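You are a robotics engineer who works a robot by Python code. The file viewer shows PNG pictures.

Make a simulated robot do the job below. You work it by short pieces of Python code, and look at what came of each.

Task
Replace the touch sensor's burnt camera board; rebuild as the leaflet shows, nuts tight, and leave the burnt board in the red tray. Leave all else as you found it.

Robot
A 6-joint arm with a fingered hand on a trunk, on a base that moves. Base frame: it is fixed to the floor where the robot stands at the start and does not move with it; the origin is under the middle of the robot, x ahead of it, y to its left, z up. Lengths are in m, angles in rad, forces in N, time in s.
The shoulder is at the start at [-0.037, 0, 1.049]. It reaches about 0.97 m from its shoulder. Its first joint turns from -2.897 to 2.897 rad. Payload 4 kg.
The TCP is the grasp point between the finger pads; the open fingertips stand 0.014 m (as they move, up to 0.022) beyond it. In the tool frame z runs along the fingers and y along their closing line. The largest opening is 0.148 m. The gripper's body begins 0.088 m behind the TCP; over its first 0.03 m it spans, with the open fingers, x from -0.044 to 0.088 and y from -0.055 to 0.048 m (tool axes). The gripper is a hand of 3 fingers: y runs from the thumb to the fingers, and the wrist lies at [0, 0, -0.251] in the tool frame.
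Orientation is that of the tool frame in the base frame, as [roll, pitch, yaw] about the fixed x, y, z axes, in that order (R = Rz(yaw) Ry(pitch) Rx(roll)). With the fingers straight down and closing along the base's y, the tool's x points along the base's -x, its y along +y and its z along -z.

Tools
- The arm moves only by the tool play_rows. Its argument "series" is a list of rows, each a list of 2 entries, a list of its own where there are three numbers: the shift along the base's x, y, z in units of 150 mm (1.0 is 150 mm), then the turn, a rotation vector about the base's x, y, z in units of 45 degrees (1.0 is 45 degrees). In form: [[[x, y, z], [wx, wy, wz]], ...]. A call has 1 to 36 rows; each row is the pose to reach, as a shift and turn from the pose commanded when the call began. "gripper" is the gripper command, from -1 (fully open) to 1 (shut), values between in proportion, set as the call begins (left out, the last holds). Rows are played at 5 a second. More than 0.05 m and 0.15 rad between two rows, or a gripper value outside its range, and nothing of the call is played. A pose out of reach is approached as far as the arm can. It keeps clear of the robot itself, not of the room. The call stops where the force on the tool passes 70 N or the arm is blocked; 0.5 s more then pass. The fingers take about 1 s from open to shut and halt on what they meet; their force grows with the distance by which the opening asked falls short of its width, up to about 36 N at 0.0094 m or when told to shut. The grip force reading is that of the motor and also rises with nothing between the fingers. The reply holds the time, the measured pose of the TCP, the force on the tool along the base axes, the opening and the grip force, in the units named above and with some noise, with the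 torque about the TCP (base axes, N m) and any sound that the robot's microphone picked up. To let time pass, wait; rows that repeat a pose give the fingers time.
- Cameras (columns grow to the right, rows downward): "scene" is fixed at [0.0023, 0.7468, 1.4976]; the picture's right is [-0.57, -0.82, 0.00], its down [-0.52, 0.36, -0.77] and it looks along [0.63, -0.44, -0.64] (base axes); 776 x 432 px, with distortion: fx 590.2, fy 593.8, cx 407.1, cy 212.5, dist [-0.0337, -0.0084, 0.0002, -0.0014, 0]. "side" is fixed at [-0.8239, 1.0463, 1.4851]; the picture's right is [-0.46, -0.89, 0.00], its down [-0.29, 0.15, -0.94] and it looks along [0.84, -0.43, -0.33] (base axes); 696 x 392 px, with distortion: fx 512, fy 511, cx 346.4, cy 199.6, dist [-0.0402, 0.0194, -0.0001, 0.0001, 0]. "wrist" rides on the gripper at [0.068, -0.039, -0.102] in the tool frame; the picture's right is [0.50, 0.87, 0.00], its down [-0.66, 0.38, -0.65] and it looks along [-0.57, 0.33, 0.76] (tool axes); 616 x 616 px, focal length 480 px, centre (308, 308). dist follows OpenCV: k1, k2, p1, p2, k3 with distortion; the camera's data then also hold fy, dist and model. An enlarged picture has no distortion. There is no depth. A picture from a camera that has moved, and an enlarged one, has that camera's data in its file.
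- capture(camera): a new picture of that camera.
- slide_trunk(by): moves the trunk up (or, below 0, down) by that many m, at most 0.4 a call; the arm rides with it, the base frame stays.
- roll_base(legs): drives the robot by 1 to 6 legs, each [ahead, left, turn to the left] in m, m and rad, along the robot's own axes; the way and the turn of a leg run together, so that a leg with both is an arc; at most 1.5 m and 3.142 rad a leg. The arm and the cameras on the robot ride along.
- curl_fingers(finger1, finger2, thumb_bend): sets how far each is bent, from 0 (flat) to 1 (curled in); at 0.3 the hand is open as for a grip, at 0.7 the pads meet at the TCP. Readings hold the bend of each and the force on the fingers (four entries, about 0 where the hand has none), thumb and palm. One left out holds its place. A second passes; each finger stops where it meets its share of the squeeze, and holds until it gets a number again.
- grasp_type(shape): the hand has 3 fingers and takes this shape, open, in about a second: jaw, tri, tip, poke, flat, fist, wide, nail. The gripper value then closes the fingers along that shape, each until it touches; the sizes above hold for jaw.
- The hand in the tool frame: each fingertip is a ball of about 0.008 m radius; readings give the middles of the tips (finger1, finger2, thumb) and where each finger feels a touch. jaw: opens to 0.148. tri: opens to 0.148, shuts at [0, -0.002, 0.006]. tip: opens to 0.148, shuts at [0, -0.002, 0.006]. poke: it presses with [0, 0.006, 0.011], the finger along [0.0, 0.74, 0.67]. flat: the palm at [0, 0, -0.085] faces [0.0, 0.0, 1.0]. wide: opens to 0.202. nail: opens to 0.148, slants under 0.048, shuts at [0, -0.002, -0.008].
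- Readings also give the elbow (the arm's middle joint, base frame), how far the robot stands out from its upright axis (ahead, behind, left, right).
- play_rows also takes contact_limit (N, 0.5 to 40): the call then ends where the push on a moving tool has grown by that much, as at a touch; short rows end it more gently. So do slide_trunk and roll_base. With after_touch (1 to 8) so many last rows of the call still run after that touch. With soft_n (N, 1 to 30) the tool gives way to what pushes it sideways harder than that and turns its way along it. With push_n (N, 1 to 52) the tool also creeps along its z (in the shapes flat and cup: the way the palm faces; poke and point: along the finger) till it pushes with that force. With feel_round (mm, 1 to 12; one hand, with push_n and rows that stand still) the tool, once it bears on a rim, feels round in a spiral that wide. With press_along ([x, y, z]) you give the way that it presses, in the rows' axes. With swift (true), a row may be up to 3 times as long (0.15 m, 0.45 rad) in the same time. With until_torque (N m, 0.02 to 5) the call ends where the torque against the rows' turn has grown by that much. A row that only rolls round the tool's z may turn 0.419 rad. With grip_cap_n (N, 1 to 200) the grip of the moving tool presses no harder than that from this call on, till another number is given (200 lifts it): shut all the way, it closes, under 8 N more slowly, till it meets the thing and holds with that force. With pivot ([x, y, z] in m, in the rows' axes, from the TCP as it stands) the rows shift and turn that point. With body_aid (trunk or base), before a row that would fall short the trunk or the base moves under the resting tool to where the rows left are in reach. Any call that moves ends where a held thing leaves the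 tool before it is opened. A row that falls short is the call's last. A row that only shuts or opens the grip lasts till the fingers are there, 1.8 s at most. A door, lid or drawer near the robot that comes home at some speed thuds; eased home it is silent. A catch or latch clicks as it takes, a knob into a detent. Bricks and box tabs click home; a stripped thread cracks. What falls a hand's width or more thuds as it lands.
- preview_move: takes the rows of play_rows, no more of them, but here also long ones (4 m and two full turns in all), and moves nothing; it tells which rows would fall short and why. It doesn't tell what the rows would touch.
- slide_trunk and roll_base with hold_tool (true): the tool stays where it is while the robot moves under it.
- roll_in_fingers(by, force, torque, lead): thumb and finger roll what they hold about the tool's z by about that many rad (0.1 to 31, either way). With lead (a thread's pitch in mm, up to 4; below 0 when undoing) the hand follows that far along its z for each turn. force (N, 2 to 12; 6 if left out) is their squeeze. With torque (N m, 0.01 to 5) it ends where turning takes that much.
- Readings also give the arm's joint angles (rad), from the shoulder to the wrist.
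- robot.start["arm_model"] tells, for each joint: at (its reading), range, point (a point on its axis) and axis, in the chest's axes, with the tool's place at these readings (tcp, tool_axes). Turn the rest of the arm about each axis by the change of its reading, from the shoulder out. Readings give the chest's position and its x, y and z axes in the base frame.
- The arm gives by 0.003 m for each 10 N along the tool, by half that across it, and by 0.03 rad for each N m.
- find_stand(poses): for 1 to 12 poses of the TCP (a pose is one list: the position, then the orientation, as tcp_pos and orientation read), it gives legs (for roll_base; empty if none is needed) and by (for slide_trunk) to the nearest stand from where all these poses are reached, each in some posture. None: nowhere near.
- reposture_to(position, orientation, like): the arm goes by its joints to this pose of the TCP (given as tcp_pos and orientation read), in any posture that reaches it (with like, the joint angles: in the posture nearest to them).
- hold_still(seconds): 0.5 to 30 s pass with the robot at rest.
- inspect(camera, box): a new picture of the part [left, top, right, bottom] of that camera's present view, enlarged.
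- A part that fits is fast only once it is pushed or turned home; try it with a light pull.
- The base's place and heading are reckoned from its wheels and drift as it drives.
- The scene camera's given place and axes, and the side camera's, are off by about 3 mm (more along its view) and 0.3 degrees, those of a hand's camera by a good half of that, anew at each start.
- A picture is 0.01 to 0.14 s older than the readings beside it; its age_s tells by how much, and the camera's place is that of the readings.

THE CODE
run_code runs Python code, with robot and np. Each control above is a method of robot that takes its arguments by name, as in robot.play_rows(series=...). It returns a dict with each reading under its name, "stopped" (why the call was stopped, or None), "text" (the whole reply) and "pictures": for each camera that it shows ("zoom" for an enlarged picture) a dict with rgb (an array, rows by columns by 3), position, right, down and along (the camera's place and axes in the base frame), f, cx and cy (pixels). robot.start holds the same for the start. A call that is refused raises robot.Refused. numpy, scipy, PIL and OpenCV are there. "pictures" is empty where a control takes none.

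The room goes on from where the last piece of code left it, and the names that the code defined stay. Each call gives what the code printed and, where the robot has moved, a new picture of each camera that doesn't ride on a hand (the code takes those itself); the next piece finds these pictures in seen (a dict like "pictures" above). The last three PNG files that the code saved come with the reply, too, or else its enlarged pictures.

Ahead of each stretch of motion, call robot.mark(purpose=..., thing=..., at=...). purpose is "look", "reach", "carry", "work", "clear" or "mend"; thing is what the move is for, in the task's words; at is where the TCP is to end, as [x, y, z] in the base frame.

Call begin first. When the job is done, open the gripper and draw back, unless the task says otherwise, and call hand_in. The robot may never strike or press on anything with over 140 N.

Request:
begin()

```text
The code runs in /workdir/runs/start0.
t: 0.0
tcp_pos: [0.3454, 0.0138, 0.9605]
orientation: [3.141, 0.0, -3.141]
contact_force: [-0.1, -1.2, -0.8]
moment: [0.0, -0.02, -0.02]
gripper_width: 0.1481
gripper_force: 0.0
shape: jaw
bend: [0.3, 0.3, 0.3]
finger forces: [0.0, 0.0, 0.0, 0.0, 0.1, 0.0]
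fingertips: [[0.0706, 0.0408, 0.0059], [-0.0719, 0.0417, 0.0067], [-0.0002, -0.0822, 0.0062]]
joint angles: [-0.038, -0.016, 0.0, 2.131, -0.009, 0.846, -1.527]
elbow: [0.0622, 0.0013, 1.4108]
trunk travel left (down, up): [-0.2, 0.117]
robot x, y, heading: [-0.0019, 0.0011, -0.002]
stands out: [0.428, 0.309, 0.347, 0.26]
chest position: [-0.067, 0.0008, 1.0538]
chest axes: [[0.9839, 0.0, -0.1789], [0.0, 1.0, 0.0], [0.1789, 0.0, 0.9839]]
at 0 s; pictures: scene, side
```

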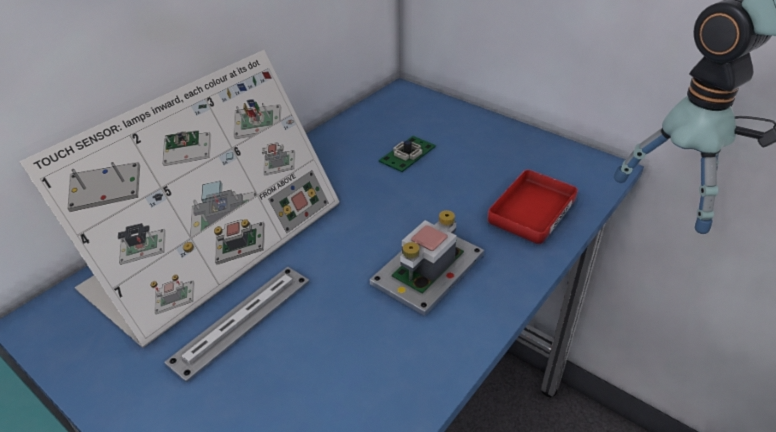

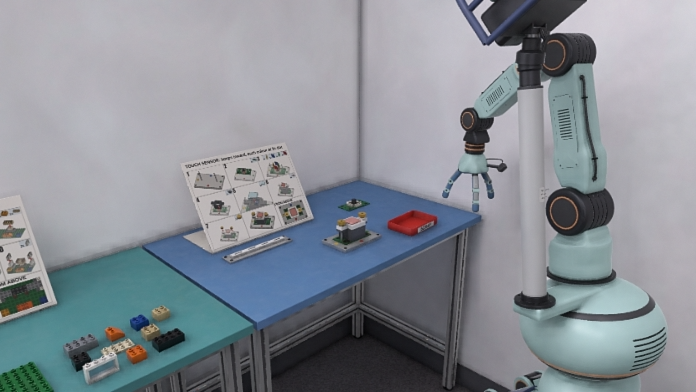

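```python
from PIL import Image
import cv2
def save(p,name):
    Image.fromarray(p['rgb'] if isinstance(p,dict) else p).save(name)
print(robot.start.keys())
print(robot.start['arm_model'])
r=robot.inspect(camera='scene',box=[20,40,350,350])
print(r['text']); z=r['pictures']['zoom']; print(z['rgb'].shape, {k:v for k,v in z.items() if k!='rgb'})
save(z,'a.png')
r=robot.inspect(camera='scene',box=[360,190,500,320]);save(r['pictures']['zoom'],'b.png')
r=robot.capture(camera='wrist');save(r['pictures']['wrist'],'c.png')
```

```text
dict_keys(['stopped', 'text', 't', 'tcp_pos', 'orientation', 'contact_force', 'moment', 'gripper_width', 'gripper_force', 'shape', 'bend', 'finger forces', 'fingertips', 'joint angles', 'elbow', 'trunk travel left (down, up)', 'robot x, y, heading', 'stands out', 'chest position', 'chest axes', 'pictures', 'arm_model'])
{'at': [-0.03892, -0.01536, 0.0, 2.13052, -0.00925, 0.84666, -1.52646], 'range': [[-2.86234, 2.86234], [-1.46608, 2.05949], [0.0, 0.0], [0.03491, 2.56563], [-2.86234, 2.86234], [-2.00713, 2.00713], [-3.00197, 3.00197]], 'point': [[0.03, 0.0, -0.1675], [0.03, 0.0, 0.0], [0.0283, -0.0001, 0.1123], [0.0622, 0.0013, 0.3749], [0.1764, 0.0057, 0.3502], [0.3773, 0.0135, 0.2285], [0.3898, 0.0135, 0.1596]], 'axis': [[0.0, 0.0, -1.0], [-0.0389, 0.9992, 0.0], [0.0, 0.0, 0.0], [-0.0389, 0.9992, 0.0], [0.8548, 0.0333, -0.5179], [-0.0437, 0.999, -0.0079], [0.1789, 0.0, -0.9839]], 'slides': [False, False, False, False, False, False, False], 'tcp': [0.4222, 0.0135, -0.0181], 'tool_axes': [[-0.9839, 0.0, -0.1789], [0.0, 1.0, 0.0], [0.1789, 0.0, -0.9839]]}
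1.39 times; it has an f, cx and cy of its own
(436, 776, 3) {'position': array([0.0023, 0.7468, 1.4976]), 'right': array([-0.5727, -0.8198,  0.    ]), 'down': array([-0.5222,  0.3648, -0.7708]), 'along': array([ 0.6319, -0.4414, -0.6371]), 'f': 820.5, 'cx': 579.1, 'cy': 242.9, 'age_s': 0.12}
at 0 s; pictures: a.png, b.png, c.png
```

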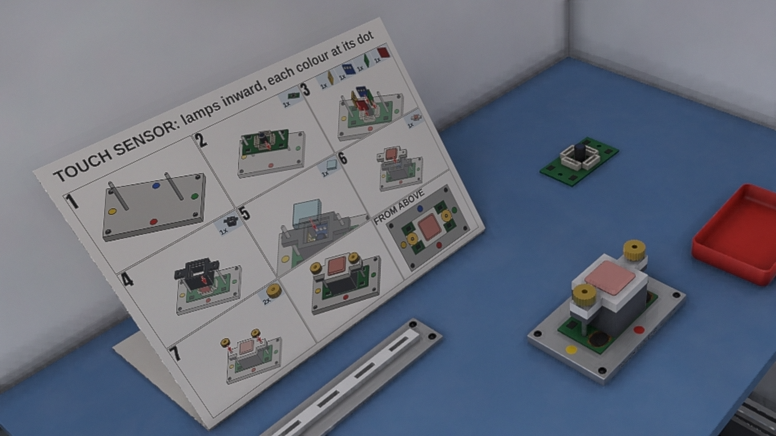

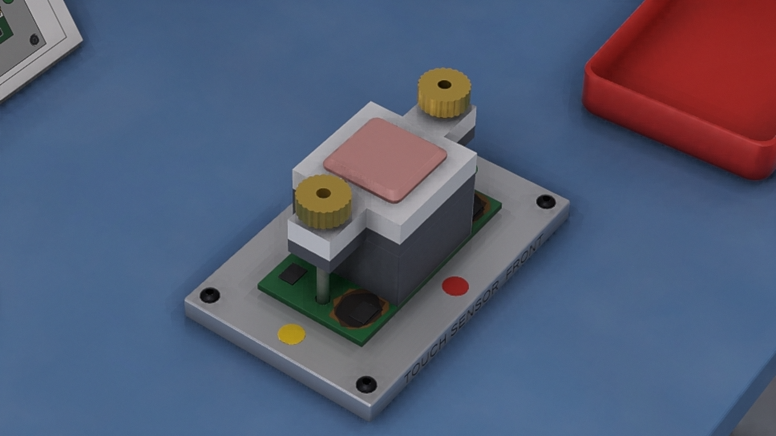

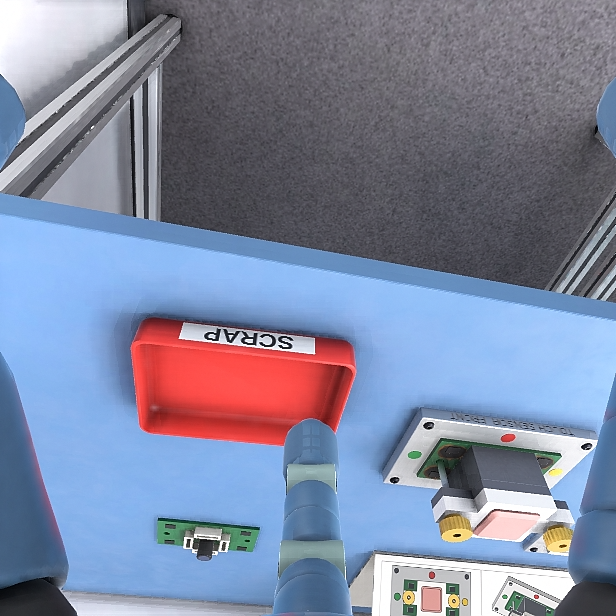

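```python
def insp(cam,box,name):
    r=robot.inspect(camera=cam,box=box); z=r['pictures']['zoom']; save(z,name); return z
insp('scene',[40,130,170,230],'a.png')
insp('scene',[130,90,250,175],'b.png')
insp('scene',[205,60,305,145],'c.png')
```

```text
at 0 s; pictures: a.png, b.png, c.png
```

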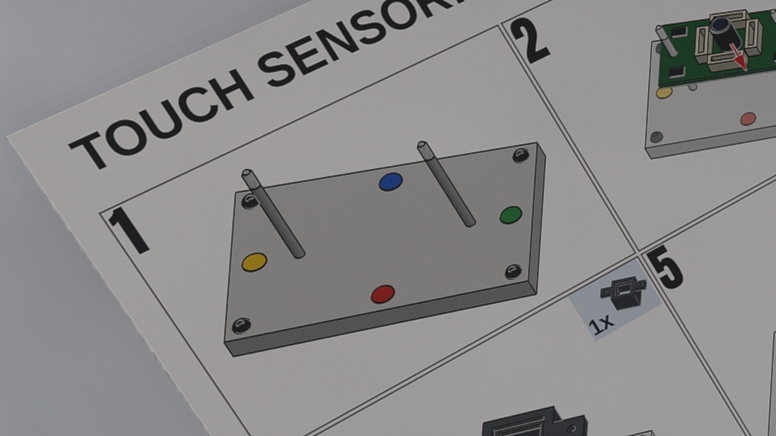

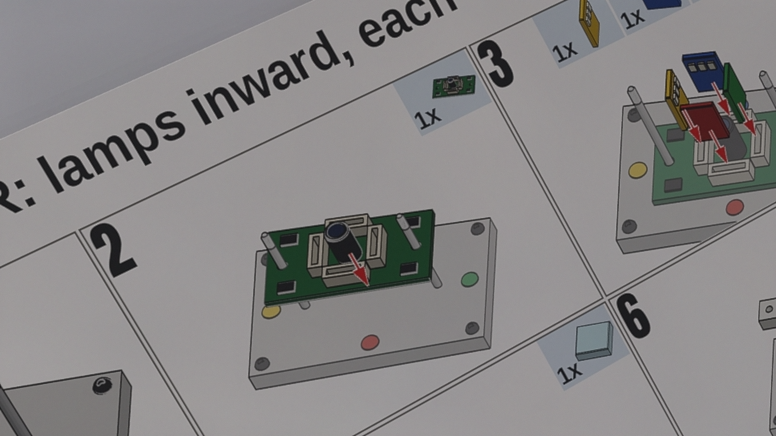

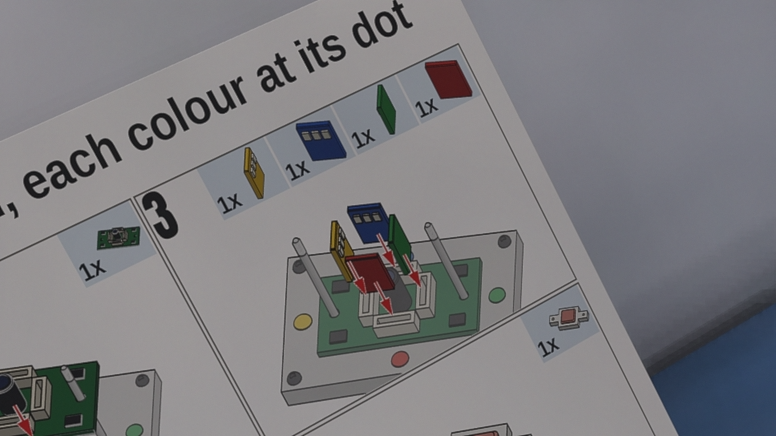

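```python
insp('scene',[90,200,200,280],'a.png')
insp('scene',[170,150,275,235],'b.png')
insp('scene',[235,115,335,185],'c.png')
```

```text
at 0 s; pictures: a.png, b.png, c.png
```

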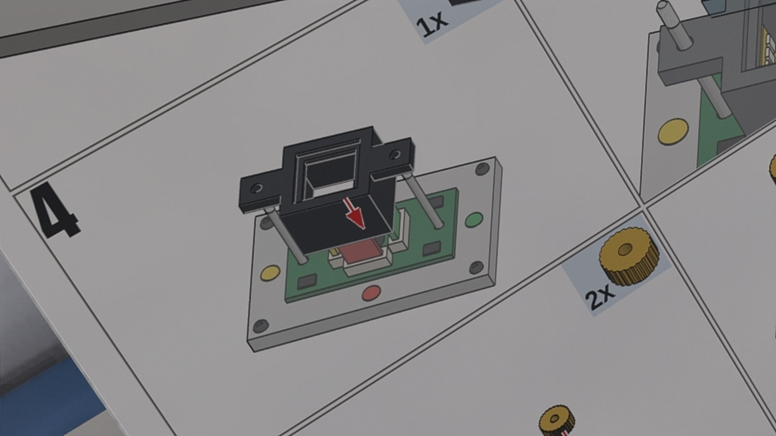

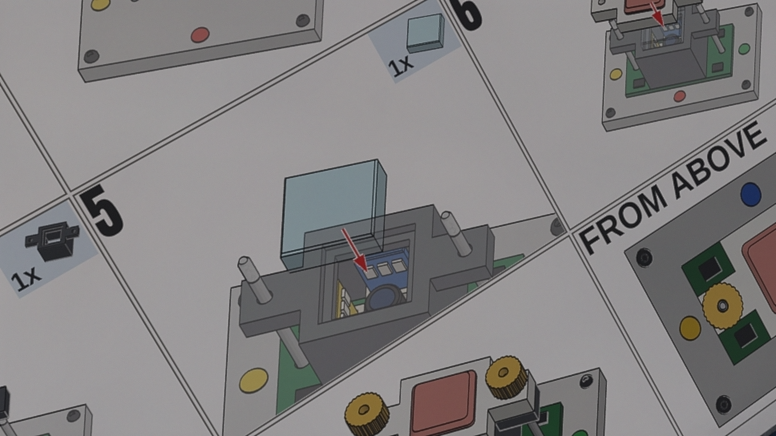

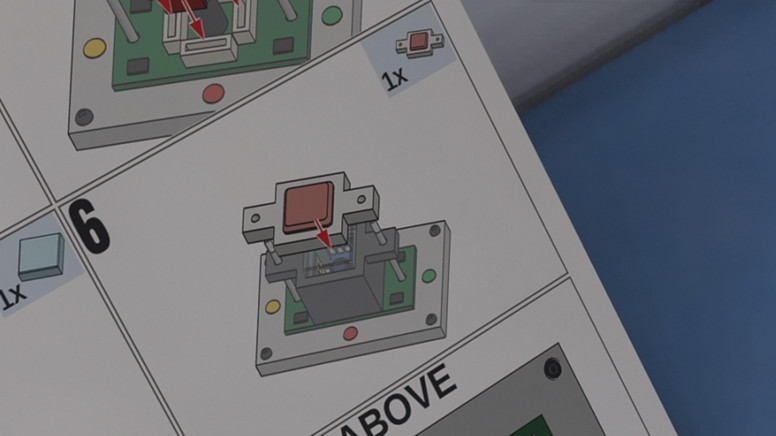

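```python
insp('scene',[120,240,220,330],'a.png')
insp('scene',[195,205,295,275],'b.png')
insp('scene',[250,160,345,240],'c.png')
```

```text
at 0 s; pictures: a.png, b.png, c.png
```

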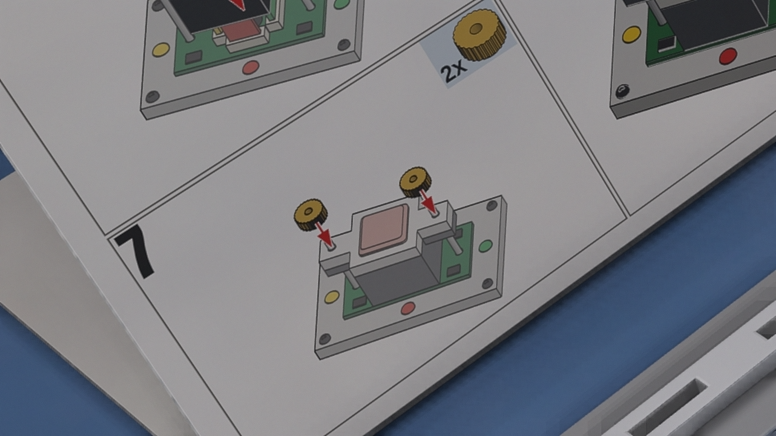

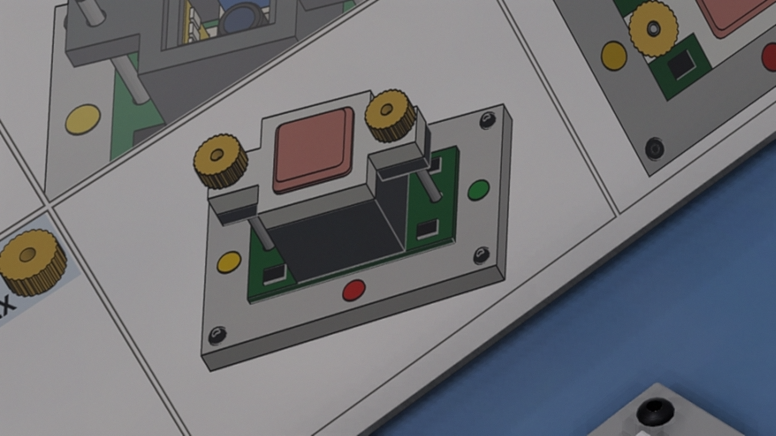

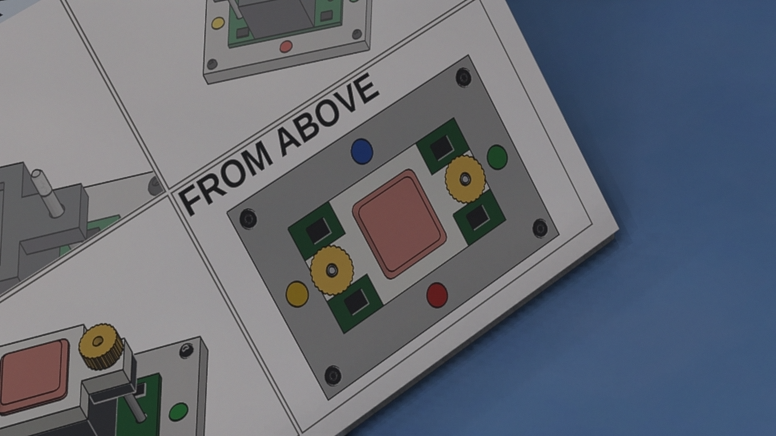

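```python
insp('scene',[365,120,450,180],'a.png')
insp('scene',[150,255,320,390],'b.png')
insp('side',[300,180,450,270],'c.png')
```

```text
at 0 s; pictures: a.png, b.png, c.png
```

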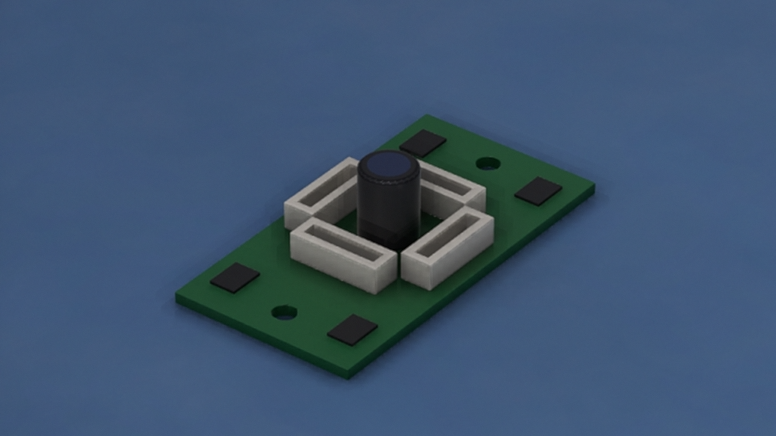

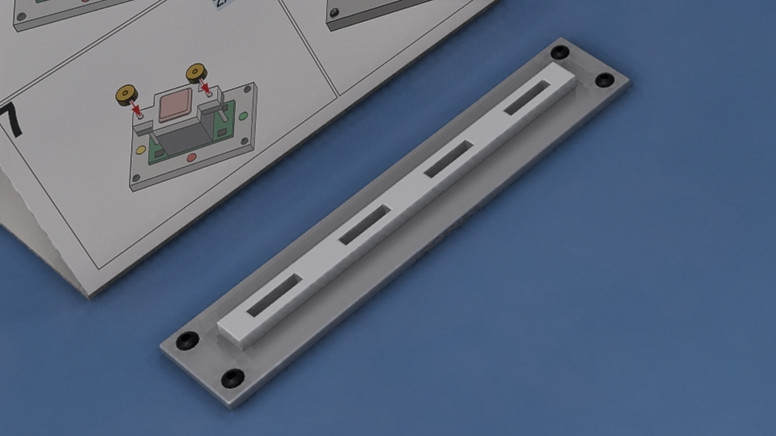

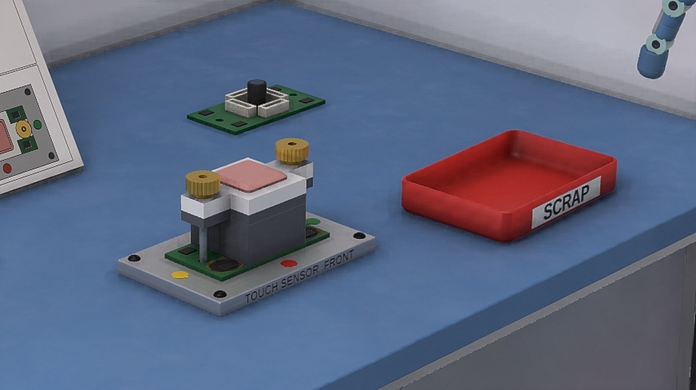

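```python
import time, pickle, os
from scipy.spatial.transform import Rotation as Rot
from scipy.optimize import least_squares
Z={}
def insp(cam,box,name,key=None):
    r=robot.inspect(camera=cam,box=[int(b) for b in box]); z=r['pictures']['zoom']; 
    if name: save(z,name)
    z['cam']=cam
    if key: Z[key]=z
    return z
def ray(p,u,v):
    d=p['right']*(u-p['cx'])/p['f']+p['down']*(v-p['cy'])/p['f']+p['along']
    return np.array(p['position']),d/np.linalg.norm(d)
def proj(p,X):
    d=np.atleast_2d(X)-p['position']
    z=d@p['along']
    return np.stack([p['cx']+p['f']*(d@p['right'])/z,p['cy']+p['f']*(d@p['down'])/z],-1).squeeze()
def onz(p,u,v,z):
    o,d=ray(p,u,v); return o+d*(z-o[2])/d[2]
def tri(obs):
    A=np.zeros((3,3));b=np.zeros(3)
    for p,u,v in obs:
        o,d=ray(p,u,v);M=np.eye(3)-np.outer(d,d);A+=M;b+=M@o
    X=np.linalg.solve(A,b)
    res=[np.linalg.norm(np.cross(X-ray(p,u,v)[0],ray(p,u,v)[1])) for p,u,v in obs]
    return X,np.round(np.array(res)*1000,2)
z=insp('scene',[360,200,500,320],'a.png','s0')
z=insp('side',[310,205,395,255],'b.png','d0')
z=insp('wrist',[375,370,615,610],'c.png','w0')
for k in Z: print(k,{a:b for a,b in Z[k].items() if a!='rgb'},Z[k]['rgb'].shape)
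```

```text
s0 {'position': array([0.0023, 0.7468, 1.4976]), 'right': array([-0.5727, -0.8198,  0.    ]), 'down': array([-0.5222,  0.3648, -0.7708]), 'along': array([ 0.6319, -0.4414, -0.6371]), 'f': 2152.6, 'cx': 303.9, 'cy': 45.4, 'age_s': 0.12, 'cam': 'scene'} (436, 776, 3)
d0 {'position': array([-0.8239,  1.0463,  1.4851]), 'right': array([-0.4572, -0.8894,  0.    ]), 'down': array([-0.2933,  0.1508, -0.9441]), 'along': array([ 0.8396, -0.4317, -0.3298]), 'f': 3976.2, 'cx': 300.6, 'cy': -41.8, 'age_s': 0.115, 'cam': 'side'} (390, 696, 3)
w0 {'position': array([ 0.2758, -0.025 ,  1.0635]), 'right': array([-4.993e-01,  8.664e-01, -2.000e-04]), 'down': array([0.6552, 0.3778, 0.6542]), 'along': array([ 0.5669,  0.3265, -0.7563]), 'f': 1231.1, 'cx': -172.0, 'cy': -159.1, 'age_s': 0.119, 'cam': 'wrist'} (616, 616, 3)
at 0 s; pictures: a.png, b.png, c.png
```

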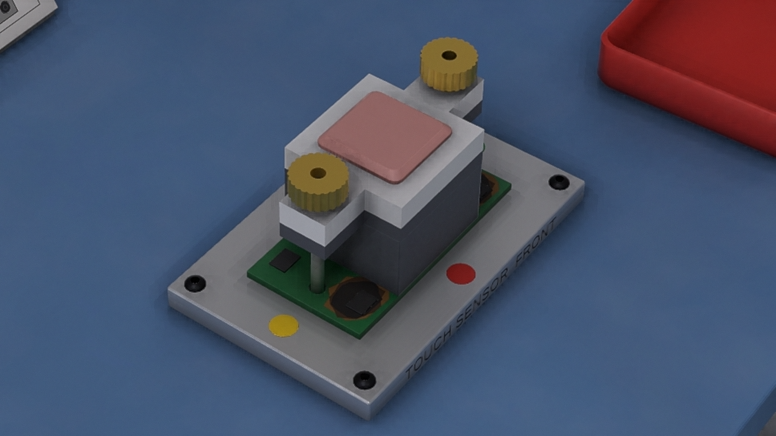

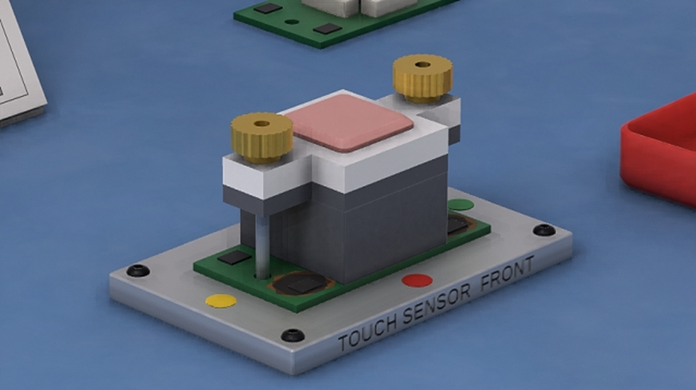

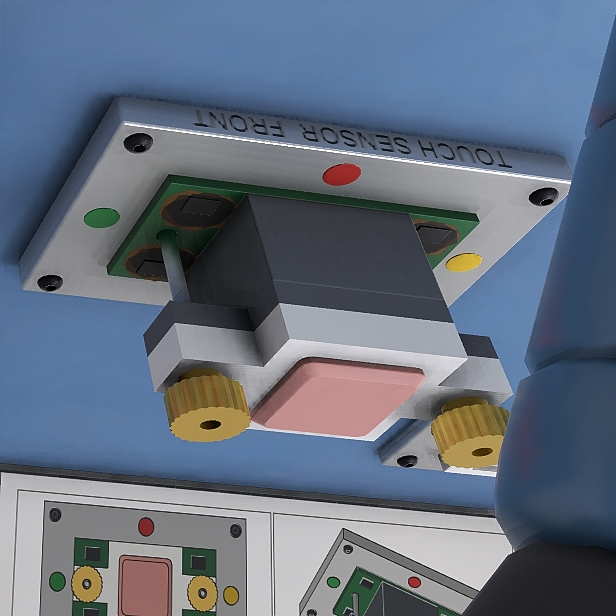

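```python
np.set_printoptions(precision=4,suppress=True,linewidth=160)
s,d,w=Z['s0'],Z['d0'],Z['w0']
pts={'red':[(s,461,273.5),(d,417,281),(w,341.5,174)],
'yellow':[(s,283.5,325.5),(d,220.5,301),(w,463.5,262.5)],
'green':[(d,459,205),(w,101.5,217.5)],
'scrFR':[(s,559,181),(d,544,229.5),(w,138,144)],
'scrFL':[(s,364.5,379),(d,292.5,334.5),(w,544,197.5)],
'scrBL':[(s,195,283),(d,138,270)],
'nutR':[(s,449,55.5),(d,423,64.5),(w,210,425)],
'nutL':[(s,318,173),(d,262,123.5),(w,483,452)],
'covFL':[(s,402.5,207),(d,346,167),(w,467,357)],
'covFR':[(s,483.5,129),(d,448,125),(w,289,339)],
'brdFL':[(s,360,333),(d,298,305),(w,478,221)],
'brdFR':[(s,511,183),(d,491,226),(w,170,183)],
}
for k,o in pts.items():
    print(k,*tri(o), tri([o[0],o[-1]])[0])
```

```text
red [0.5048 0.3103 0.8161] [3.67 3.68 1.57] [0.5051 0.3107 0.8185]
yellow [0.5236 0.3919 0.8164] [3.74 3.73 1.59] [0.5239 0.3922 0.8188]
green [0.5653 0.2555 0.8155] [2.06 2.06] [0.5653 0.2555 0.8155]
scrFR [0.5252 0.2372 0.817 ] [3.4  3.52 1.46] [0.5256 0.2378 0.8192]
scrFL [0.479  0.3815 0.817 ] [3.64 3.47 1.58] [0.4793 0.3818 0.8193]
scrBL [0.5794 0.4024 0.8067] [0.32 0.32] [0.5794 0.4024 0.8067]
nutR [0.56   0.2779 0.8879] [3.34 3.51 1.33] [0.5605 0.2786 0.8898]
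nutL [0.5306 0.3691 0.888 ] [3.68 3.58 1.46] [0.531  0.3697 0.8901]
covFL [0.5067 0.3428 0.8727] [3.87 3.66 1.57] [0.5071 0.3433 0.8748]
covFR [0.5258 0.2846 0.8732] [3.3  3.16 1.31] [0.5263 0.2853 0.8748]
brdFL [0.4988 0.3691 0.8196] [3.88 3.63 1.64] [0.4992 0.3697 0.8218]
brdFR [0.5345 0.2581 0.8196] [3.59 3.89 1.59] [0.5349 0.2587 0.822 ]
at 0 s; pictures: none, as the robot has not moved
```

```python
insp('scene',[150,255,320,390],'a.png','srack')
insp('side',[212,225,302,275],'b.png','drack')
S0=robot.capture(camera='scene')['pictures']['scene']; 
print({a:b for a,b in S0.items() if a!='rgb'})
Sf=insp('scene',[0,0,776,432],'c.png','sfull')
```

```text
{'position': array([0.0023, 0.7468, 1.4976]), 'right': array([-0.5727, -0.8198,  0.    ]), 'down': array([-0.5222,  0.3648, -0.7708]), 'along': array([ 0.6319, -0.4414, -0.6371]), 'f': 590.2, 'cx': 407.1, 'cy': 212.5, 'fy': 593.8, 'dist': array([-0.0337, -0.0084,  0.0002, -0.0014,  0.    ]), 'model': 'radial', 'age_s': 0.12}
at 0 s; pictures: a.png, b.png, c.png
```

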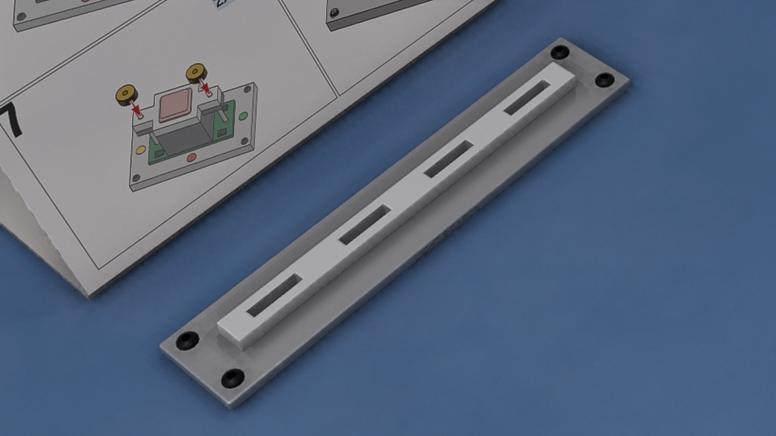

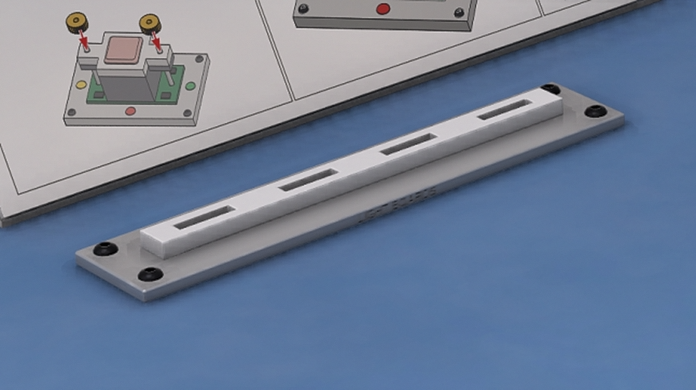

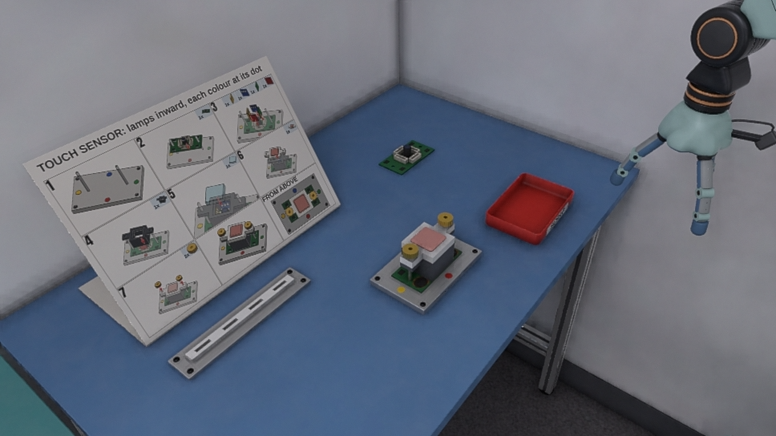

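```python
sr,dr=Z['srack'],Z['drack']
for a,b in [((274,296),(204,217)),((365,225),(308,180)),((448,159),(408,144)),((527,97),(504,109))]:
    print('slot',*tri([(sr,*a),(dr,*b)]), onz(sr,*a,0.826))
for n,uv in dict(cornerBR=(401,84),cornerFR=(640,163),front=(437,435),leftedge=(0,343),leftedge2=(80,435),backL=(0,318),leafL=(146,345),leafR=(341,206),board=(407,156),trayBL=(486,226),trayFL=(537,245),trayFR=(572,203)).items():
    print(n,onz(Sf,*uv,0.81))
side=insp('side',[0,0,696,392],'c.png','dfull')
print('leaf top L',tri([(Sf,23,163),(side,182,163)]))
print('leaf top R',tri([(Sf,268,57),(side,284,143)]))
print(robot.start['text'])
```

```text
slot [0.609  0.6873 0.8077] [1.35 1.35] [0.5936 0.6901 0.826 ]
slot [0.6252 0.6388 0.807 ] [0.93 0.93] [0.6085 0.6426 0.826 ]
slot [0.6413 0.5907 0.8068] [0.94 0.94] [0.6239 0.5959 0.826 ]
slot [0.657  0.5422 0.8068] [0.59 0.59] [0.6391 0.5484 0.826 ]
cornerBR [ 1.1256 -0.0206  0.81  ]
cornerFR [ 0.543  -0.2286  0.81  ]
front [0.299  0.4919 0.81  ]
leftedge [0.7839 0.9319 0.81  ]
leftedge2 [0.5607 0.8665 0.81  ]
backL [0.8377 0.9258 0.81  ]
leafL [0.657  0.7565 0.81  ]
leafR [0.7769 0.358  0.81  ]
board [0.8446 0.1571 0.81  ]
trayBL [0.5743 0.17   0.81  ]
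trayFL [0.484  0.1303 0.81  ]
trayFR [ 0.5311 -0.0098  0.81  ]
leaf top L (array([0.828 , 0.8024, 1.055 ]), array([0.19, 0.19]))
leaf top R (array([0.9511, 0.3956, 1.0546]), array([6.39, 6.39]))
t: 0.0
tcp_pos: [0.3454, 0.0138, 0.9605]
orientation: [3.141, 0.0, -3.141]
contact_force: [-0.1, -1.2, -0.8]
moment: [0.0, -0.02, -0.02]
gripper_width: 0.1481
gripper_force: 0.0
shape: jaw
bend: [0.3, 0.3, 0.3]
finger forces: [0.0, 0.0, 0.0, 0.0, 0.1, 0.0]
fingertips: [[0.0706, 0.0408, 0.0059], [-0.0719, 0.0417, 0.0067], [-0.0002, -0.0822, 0.0062]]
joint angles: [-0.038, -0.016, 0.0, 2.131, -0.009, 0.846, -1.527]
elbow: [0.0622, 0.0013, 1.4108]
trunk travel left (down, up): [-0.2, 0.117]
robot x, y, heading: [-0.0019, 0.0011, -0.002]
stands out: [0.428, 0.309, 0.347, 0.26]
chest position: [-0.067, 0.0008, 1.0538]
chest axes: [[0.9839, 0.0, -0.1789], [0.0, 1.0, 0.0], [0.1789, 0.0, 0.9839]]
at 0 s; pictures: c.png
```

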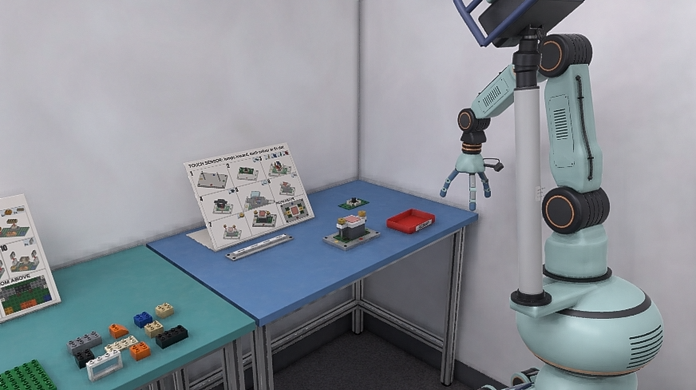

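```python
TH=np.radians(18.2)
U=np.array([np.cos(TH),np.sin(TH),0]);V=np.array([-np.sin(TH),np.cos(TH),0]);K=np.array([0,0,1.])
def P(u,v,z): return u*U+v*V+z*K
def uv(p): return np.array([p@U,p@V,p[2]])
def pose(u,v,z,yaw): return list(P(u,v,z))+[np.pi,0,float((np.radians(yaw)+TH+np.pi)%(2*np.pi)-np.pi)]
poses=[pose(0.62,0.136,0.85,180),pose(0.62,0.136,0.97,180),pose(0.786,0.47,0.85,90),pose(0.786,0.47,0.91,90),pose(0.851,-0.116,0.83,180),pose(0.851,-0.116,0.9,180),pose(0.55,-0.1,0.84,180)]
r=robot.find_stand(poses=poses); print(r['text'])
r=robot.find_stand(poses=poses[:4]); print(r['text'])
r=robot.find_stand(poses=poses[:2]); print(r['text'])
insp('side',[440,150,696,392],'a.png')
insp('side',[400,0,696,230],'b.png')
insp('side',[230,200,520,392],'c.png');
```

```text
legs: [[0.3, 0.225, 0.0]]
by: 0.0
legs: [[0.225, 0.3, 0.0]]
by: 0.0
legs: [[0.15, 0.0, 0.0]]
by: 0.0
at 0 s; pictures: scene, side, a.png, b.png, c.png
```

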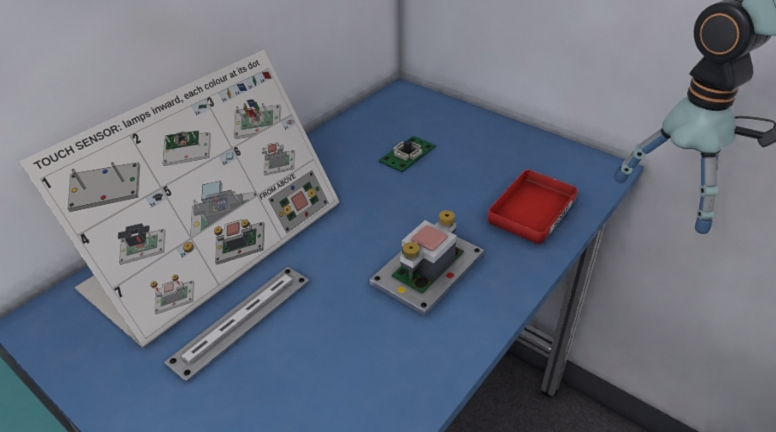

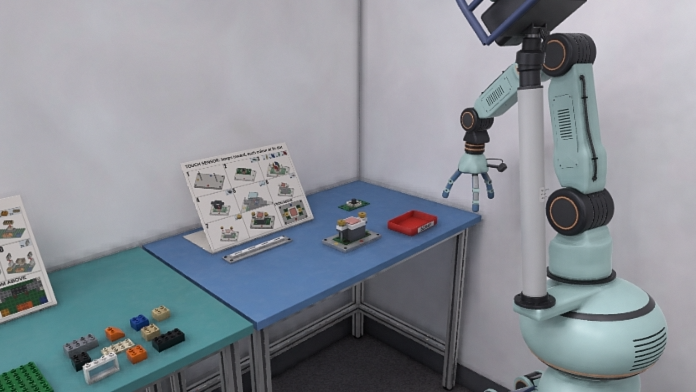

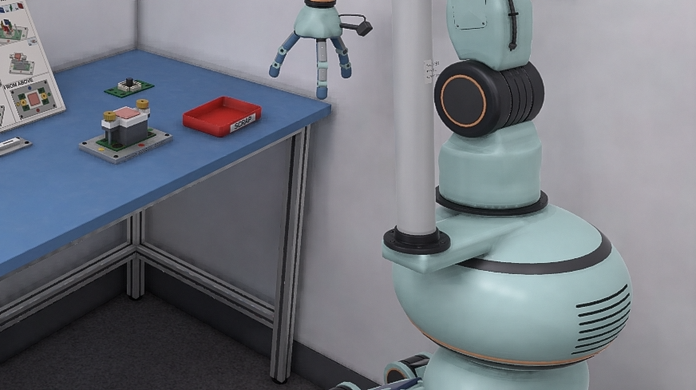

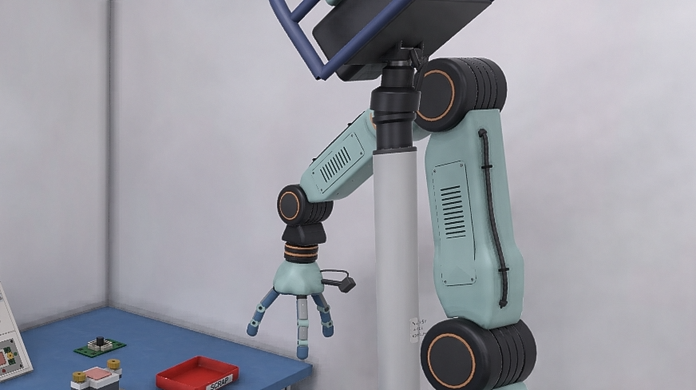

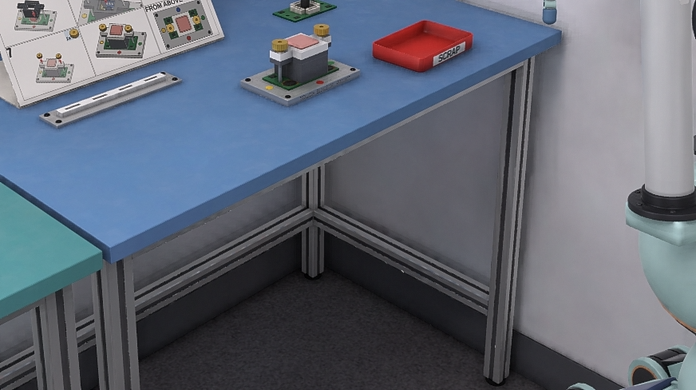

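```python
z=insp('side',[440,150,696,392],'a.png','body')
def ony(p,u,v,y):
    o,d=ray(p,u,v); return o+d*(y-o[1])/d[1]
for n,q in dict(shoulder=(480,100),bodyL=(394,290),bodyR=(632,305),ringL=(436,203),ringR=(549,200),bodyC=(513,298)).items():
    print(n,ony(z,*q,0.0), ray(z,*q)[1])
# body circle from two tangent rays, centre on y=0
def tang(a,b):
    o,d1=ray(z,*a);_,d2=ray(z,*b)
    d1h=d1[:2]/np.linalg.norm(d1[:2]);d2h=d2[:2]/np.linalg.norm(d2[:2]);m=d1h+d2h;m/=np.linalg.norm(m)
    t=-o[1]/m[1];c=o[:2]+t*m; R=abs(np.cross(np.r_[c-o[:2],0],np.r_[d1h,0])[2]); 
    tt=np.sqrt(t*t-R*R)
    return c,R,o[2]+d1[2]/np.linalg.norm(d1[:2])*tt,o[2]+d2[2]/np.linalg.norm(d2[:2])*tt
print(tang((394,290),(632,305)),tang((436,203),(549,200)))
for y in (0.15,0.2,0.25,0.3): print('mast',y,ony(z,416,240,y))
print(uv(onz(Sf,640,163,0.81)),uv(onz(Sf,437,435,0.81)))
```

```text
shoulder [-0.0301  0.      1.0374] [ 0.5721 -0.7541 -0.3227]
bodyL [0.0876 0.     0.6205] [ 0.5575 -0.64   -0.5288]
bodyR [-0.3128  0.      0.8357] [ 0.3834 -0.7847 -0.4871]
ringL [0.0234 0.     0.8317] [ 0.5662 -0.6991 -0.4366]
ringR [-0.1706  0.      0.9281] [ 0.4827 -0.7731 -0.4115]
bodyC [-0.1441  0.      0.7442] [ 0.4685 -0.721  -0.5106]
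(array([-0.1301,  0.    ]), np.float64(0.16414364181809737), np.float64(0.7096360112338146), np.float64(0.7909796097943056)) (array([-0.0778,  0.    ]), np.float64(0.07870066946368537), np.float64(0.862622141329357), np.float64(0.9059562849040756))
mast 0.15 [-0.0719  0.15    0.8502]
mast 0.2 [-0.1139  0.2     0.8856]
mast 0.25 [-0.1558  0.25    0.921 ]
mast 0.3 [-0.1978  0.3     0.9564]
[ 0.4444 -0.3868  0.81  ] [0.4377 0.3739 0.81  ]
at 0 s; pictures: a.png
```

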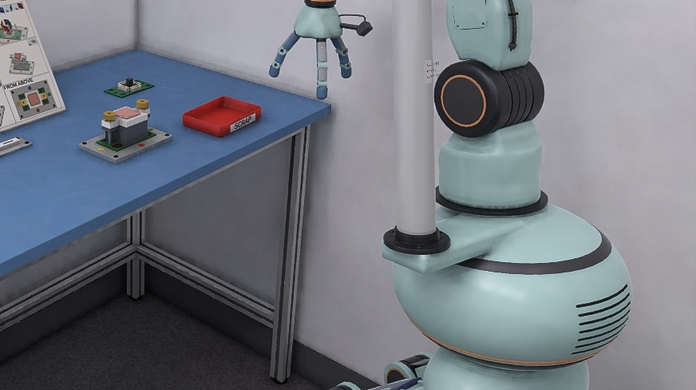

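```python
insp('scene',[365,125,450,180],'a.png','sb')
insp('side',[325,188,385,218],'b.png','db')
insp('wrist',[148,485,268,605],'c.png','wb');
```

```text
at 0 s; pictures: a.png, b.png, c.png
```

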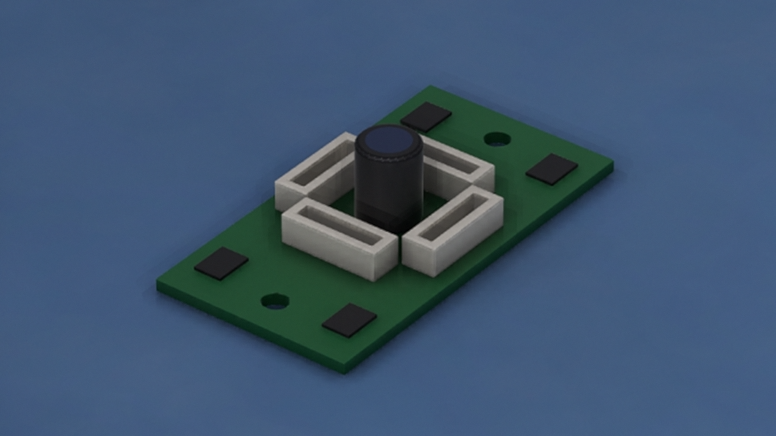

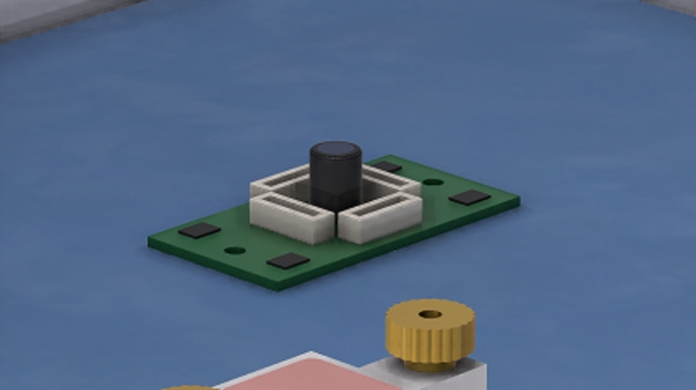

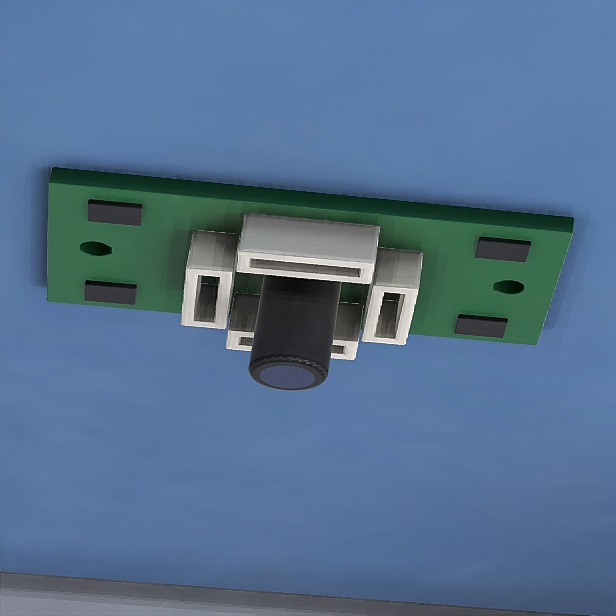

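```python
sb,db,wb=Z['sb'],Z['db'],Z['wb']
pts.update({
'nbFL':[(sb,344.5,364),(db,277,281),(wb,572.5,233)],
'nbFR':[(sb,613,162),(db,520.5,197),(wb,50,182.5)],
'nbBL':[(sb,157,281),(db,148.5,238),(wb,538,345)],
'nbBR':[(sb,433,85),(db,396,155),(wb,47.5,300.5)],
'nbhL':[(sb,274.5,301),(db,235,250.5),(wb,508.5,287)],
'nbhR':[(sb,497,139),(db,433,182),(wb,95.5,248)],
'lens':[(sb,388.5,139.5),(db,335,148.5),(wb,288,376)],
'sockF_oL':[(sb,434,251),(db,361,222),(wb,373,283)],
'sockF_oR':[(sb,503,197),(db,422,202),(wb,237,272)],
'sockF_iL':[(sb,403,236),(db,338.5,215.5),(wb,375.5,263.5)],
'slotF':[(sb,453,216),(db,380,208.5),(wb,305.5,268)],
'slotL':[(sb,339.5,224.5),(db,293,207),(wb,390,314.5)],
'sockL_oF':[(sb,373,254),(db,314,222),(wb,415,289)],
'sockL_oB':[(sb,282,213),(db,250,203),(wb,405,344)],
'covBR':[(s,370,74),(d,344,90)],
'covBL':[(s,285,148),(w,373,441)],
'earL_F':[(s,325,230),(d,263,172)],
'earL_B':[(s,280,205),(d,223,158)],
'earR_F':[(s,483,81),(d,460,97),(w,179,360)],
'covFLb':[(s,402.5,229),(d,346,194),(w,456,323)],
'housFLb':[(s,399,294),(d,344,283)],
'plateFL':[(s,369,403),(d,294,352),(w,571,183)],
'plateFLb':[(s,369,419),(d,294,374)],
'plateFR':[(s,584,182),(d,572,233),(w,124,124)],
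'plateFRb':[(d,572,252),(w,118,96)],
})
for i,(a,b) in enumerate([((274,296),(204,217)),((365,225),(308,180)),((448,159),(408,144)),((527,97),(504,109))]):
    pts['rack%d'%i]=[(sr,*a),(dr,*b)]
def corr(p,c):
    R=Rot.from_rotvec(c[3:]).as_matrix()
    q=dict(p); q['position']=p['position']+c[:3]
    for k in('right','down','along'): q[k]=R@p[k]
    return q
names=list(pts)
X0=np.array([tri(pts[k])[0] for k in names])
def f(x):
    C=dict(scene=x[:6],side=x[6:12],wrist=x[12:18]);X=x[18:].reshape(-1,3);r=[]
    for k,Xk in zip(names,X):
        for p,u,v in pts[k]:
            r+=list((proj(corr(p,C[p['cam']]),Xk)-[u,v])/1.0)
    r+=list(x[:3]/.003)+list(x[3:6]/.004)+list(x[6:9]/.003)+list(x[9:12]/.004)+list(x[12:15]/.0015)+list(x[15:18]/.002)
    return np.array(r)
sol=least_squares(f,np.r_[np.zeros(18),X0.ravel()],x_scale=0.001,loss='soft_l1')
print(sol.x[:18].reshape(3,6), np.abs(sol.fun).max(), sol.fun.std())
XP=dict(zip(names,sol.x[18:].reshape(-1,3)))
dv=XP['nutL']-XP['nutR'];print(np.degrees(np.arctan2(dv[1],dv[0]))-90,np.linalg.norm(dv))
dv=XP['scrFL']-XP['scrFR'];print(np.degrees(np.arctan2(dv[1],dv[0]))-90,np.linalg.norm(dv))
dv=XP['nbFL']-XP['nbFR'];print(np.degrees(np.arctan2(dv[1],dv[0]))-90,np.linalg.norm(dv))
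c=(XP['nutL']+XP['nutR'])/2;c[2]=0; c2=(XP['nbhL']+XP['nbhR'])/2;c2[2]=0
print(uv(c),uv(c2))
for k in names:
    cc=c2 if k[:2] in('nb','le','so','sl') else (c if k[:4]!='rack' else 0)
    print(k,np.round(uv(XP[k]-cc)*1000,1))
```

```text
[[-0.0028  0.0012 -0.0001 -0.0005  0.0017  0.0012]
 [ 0.0005 -0.0008 -0.      0.0007 -0.0028  0.0007]
 [ 0.0004 -0.0001  0.      0.      0.0005 -0.0015]] 19.022982837334098 2.1528174766391848
17.85417753354828 0.09593011929397371
17.73691351195302 0.15158450072937318
17.55257247887181 0.11656604478138767
[0.6193 0.1374 0.    ] [ 0.8478 -0.1102  0.    ]
red [-42.8   0.2 816.8]
yellow [  0.7  71.9 817. ]
green [ -0.4 -71.7 816.9]
scrFR [-46.2 -75.6 817.8]
scrFL [-45.   76.  817.7]
scrBL [ 46.3  75.7 818. ]
nutR [ -0.3 -48.  888.5]
nutL [  0.3  48.  888.6]
covFL [-30.7  30.5 873.2]
covFR [-30.7 -30.9 873.6]
brdFL [-30.1  58.1 820.3]
brdFR [-30.8 -58.6 820.4]
nbFL [-30.1  58.6 809.3]
nbFR [-31.4 -57.9 809.3]
nbBL [ 30.4  58.6 809.4]
nbBR [ 28.3 -58.3 810.1]
nbhL [  0.6  47.7 809.4]
nbhR [ -0.6 -47.7 809.5]
lens [  0.1   0.1 833.5]
sockF_oL [-25.9  15.  818.3]
sockF_oR [-25.8 -15.  818.7]
sockF_iL [-16.7  16.1 817.9]
slotF [-20.9   0.2 818.3]
slotL [ -0.   20.9 818.3]
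sockL_oF [-14.2  25.4 817.8]
sockL_oB [ 15.1  25.8 818.2]
covBR [ 30.3 -31.3 873.4]
covBL [ 31.1  30.5 873.4]
earL_F [-13.9  61.8 875.2]
earL_B [ 10.7  60.3 874. ]
earR_F [-11.4 -59.5 873.6]
covFLb [-31.4  31.2 861.9]
housFLb [-30.4  30.8 821.7]
plateFL [-52.5  83.1 815. ]
plateFLb [-53.3  83.8 805.7]
plateFR [-54.9 -83.5 816.6]
plateFRb [-55.3 -84.  806.6]
rack0 [781.  470.6 818.8]
rack1 [781.  420.4 818.4]
rack2 [780.9 370.6 818.5]
rack3 [780.4 320.7 818.8]
at 0 s; pictures: none, as the robot has not moved
```

```python
TH=np.radians(17.8)
U=np.array([np.cos(TH),np.sin(TH),0]);V=np.array([-np.sin(TH),np.cos(TH),0])
AM=robot.start['arm_model']
def fk_chest(q):
    p=np.array(AM['tcp']);R=np.array(AM['tool_axes']).T
    for i in range(6,-1,-1):
        a=np.array(AM['axis'][i]);n=np.linalg.norm(a)
        if n<.5: continue
        Ri=Rot.from_rotvec(a/n*(q[i]-AM['at'][i])).as_matrix();o=np.array(AM['point'][i])
        p=o+Ri@(p-o);R=Ri@R
    return p,R
def Rtool(yaw): return Rot.from_euler('xyz',[np.pi,0,np.radians(yaw)+TH]).as_matrix()
def ik(p,R,cp,cR,q0):
    idx=[0,1,3,4,5,6]
    def f(x):
        q=np.zeros(7);q[idx]=x;pp,RR=fk_chest(q)
        return np.r_[cp+cR@pp-p,0.3*Rot.from_matrix(cR@RR@R.T).as_rotvec()]
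    s=least_squares(f,np.array(q0)[idx]);q=np.zeros(7);q[idx]=s.x
    return q,np.linalg.norm(s.fun)
cp0=np.array(robot.start['chest position']);cR0=np.array(robot.start['chest axes']).T
for su,sv,hd in [(0.30,0.07,17.8),(0.30,0.05,17.8),(0.30,0.05,28),(0.30,0.24,10)]:
    Rb=Rot.from_euler('z',np.radians(hd)).as_matrix();cp=P(su,sv,0)+Rb@cp0;cR=Rb@cR0
    print('stand',su,sv,hd)
    for n,(u,v,z,yaw) in dict(c270=(.598,.14,.85,270),cm90=(.598,.14,.85,-90),c180=(.62,.16,.85,180),c0=(.62,.12,.85,0),rack=(.781,.474,.85,90),rackhi=(.781,.474,.92,90),nb=(.848,-.11,.83,180),nbhi=(.848,-.11,.92,180),tray=(.55,-.1,.84,180)).items():
        q0=np.array(AM['at']);q0[6]=-1.527+np.radians(180-yaw)
        q,e=ik(P(u,v,z),Rtool(yaw),cp,cR,q0);print('  ',n,np.round(q,2),round(e,4))
```

```text
stand 0.3 0.07 17.8
   c270 [-0.21  0.14  0.    2.36 -0.08  0.47 -2.86] 0.0
   cm90 [-0.21  0.14  0.    2.36 -0.08  0.47  3.43] 0.0
   c180 [-0.26  0.19  0.    2.28 -0.09  0.51 -1.24] 0.0
   c0 [-0.14  0.17  0.    2.3  -0.05  0.49  1.76] 0.0
   rack [-0.68  0.84  0.    1.07 -0.13  1.1   0.73] 0.0
   rackhi [-0.69  0.77  0.    1.   -0.12  1.24  0.72] 0.0
   nb [ 0.31  0.71  0.    1.33  0.07  0.93 -1.91] 0.0
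   nbhi [ 0.32  0.59  0.    1.27  0.06  1.11 -1.91] 0.0
   tray [ 0.56  0.18  0.    2.39  0.23  0.43 -2.33] 0.0
stand 0.3 0.05 17.8
   c270 [-0.27  0.15  0.    2.34 -0.1   0.48 -2.78] 0.0
   cm90 [-0.27  0.15  0.    2.34 -0.1   0.48  3.5 ] 0.0
   c180 [-0.31  0.2   0.    2.26 -0.11  0.51 -1.17] 0.0
   c0 [-0.2   0.18  0.    2.29 -0.07  0.5   1.83] 0.0
   rack [-0.7   0.89  0.    0.98 -0.13  1.14  0.75] 0.0
   rackhi [-0.71  0.82  0.    0.91 -0.12  1.28  0.74] 0.0
   nb [ 0.27  0.69  0.    1.36  0.06  0.91 -1.88] 0.0
   nbhi [ 0.28  0.58  0.    1.3   0.06  1.09 -1.87] 0.0
   tray [ 0.5   0.16  0.    2.42  0.21  0.42 -2.26] 0.0
stand 0.3 0.05 28
   c270 [-0.1   0.15  0.    2.34 -0.04  0.48 -2.82] 0.0
   cm90 [-0.1   0.15  0.    2.34 -0.04  0.48  3.46] 0.0
   c180 [-0.14  0.2   0.    2.25 -0.05  0.51 -1.21] 0.0
   c0 [-0.03  0.18  0.    2.29 -0.01  0.5   1.79] 0.0
   rack [-0.53  0.88  0.    0.95 -0.1   1.16  0.74] 0.0
   rackhi [-0.54  0.82  0.    0.88 -0.1   1.3   0.74] 0.0
   nb [ 0.45  0.7   0.    1.37  0.1   0.91 -1.89] 0.0
   nbhi [ 0.46  0.58  0.    1.31  0.09  1.09 -1.89] 0.0
   tray [ 0.67  0.17  0.    2.43  0.28  0.42 -2.3 ] 0.0
stand 0.3 0.24 10
   c270 [ 0.18  0.16  0.    2.33  0.07  0.48 -3.51] 0.0
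   cm90 [0.18 0.16 0.   2.33 0.07 0.48 2.77] 0.0
   c180 [ 0.1   0.18  0.    2.28  0.04  0.5  -1.84] 0.0
   c0 [0.21 0.2  0.   2.24 0.08 0.52 1.16] 0.0
   rack [-0.57  0.59  0.    1.55 -0.13  0.86  0.51] 0.0
   rackhi [-0.58  0.49  0.    1.5  -0.12  1.    0.5 ] 0.0
   nb [ 0.42  0.94  0.    0.87  0.08  1.17 -2.15] 0.0
   nbhi [ 0.43  0.86  0.    0.77  0.08  1.35 -2.15] 0.0
   tray [ 0.76  0.4   0.    2.01  0.21  0.62 -2.64] 0.0
at 0 s; pictures: none, as the robot has not moved
```

```python
def show(r,full=False):
    p=np.array(r['tcp_pos']);R=Rot.from_euler('xyz',r['orientation']).as_matrix()
    yaw=np.degrees(np.arctan2(R[1,0],R[0,0])-TH)%360
    print('t',r['t'],'uvz',np.round(uv(p)*1000,1),'yaw %.2f'%yaw,'tilt',np.round(np.degrees(uv(R[:,2])[:2]),2),'F',np.round(uv(np.array(r['contact_force'])),1),'M',np.round(uv(np.array(r['moment'])),2),'w',r['gripper_width'],'gf',r['gripper_force'],'stop',r['stopped'])
    if full: print(r['text'])
robot.mark(purpose='reach',thing='right nut of the touch sensor',at=list(P(0.62,0.09,0.96)))
r=robot.roll_base(legs=[[0.275,0.112,float(TH)]]);show(r,True)
W1=robot.capture(camera='wrist')['pictures']['wrist'];save(W1,'a.png')
```

```text
t 2.3 uvz [630.3  87.1 960.3] yaw 180.80 tilt [ 0.   -0.03] F [ 0.7 -1.3  0.1] M [0.01 0.02 0.  ] w 0.1481 gf 0.0 stop None
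t: 2.3
tcp_pos: [0.5735, 0.2756, 0.9603]
orientation: [-3.141, 0.0, -2.817]
contact_force: [1.1, -1.0, 0.1]
moment: [0.0, 0.02, 0.0]
gripper_width: 0.1481
gripper_force: 0.0
shape: jaw
bend: [0.3, 0.3, 0.3]
finger forces: [0.0, 0.0, 0.0, 0.0, 0.0, 0.0]
fingertips: [[0.0706, 0.0408, 0.0059], [-0.0719, 0.0417, 0.0067], [-0.0002, -0.0822, 0.0062]]
joint angles: [-0.038, -0.016, 0.0, 2.131, -0.009, 0.846, -1.527]
elbow: [0.3079, 0.1742, 1.4131]
trunk travel left (down, up): [-0.2, 0.117]
robot x, y, heading: [0.2533, 0.1516, 0.326]
stands out: [0.428, 0.308, 0.347, 0.26]
chest position: [0.1874, 0.1317, 1.0547]
chest axes: [[0.9326, 0.3132, -0.1792], [-0.3184, 0.948, -0.0001], [0.1698, 0.0572, 0.9838]]
at 2 s; pictures: scene, side, a.png
```

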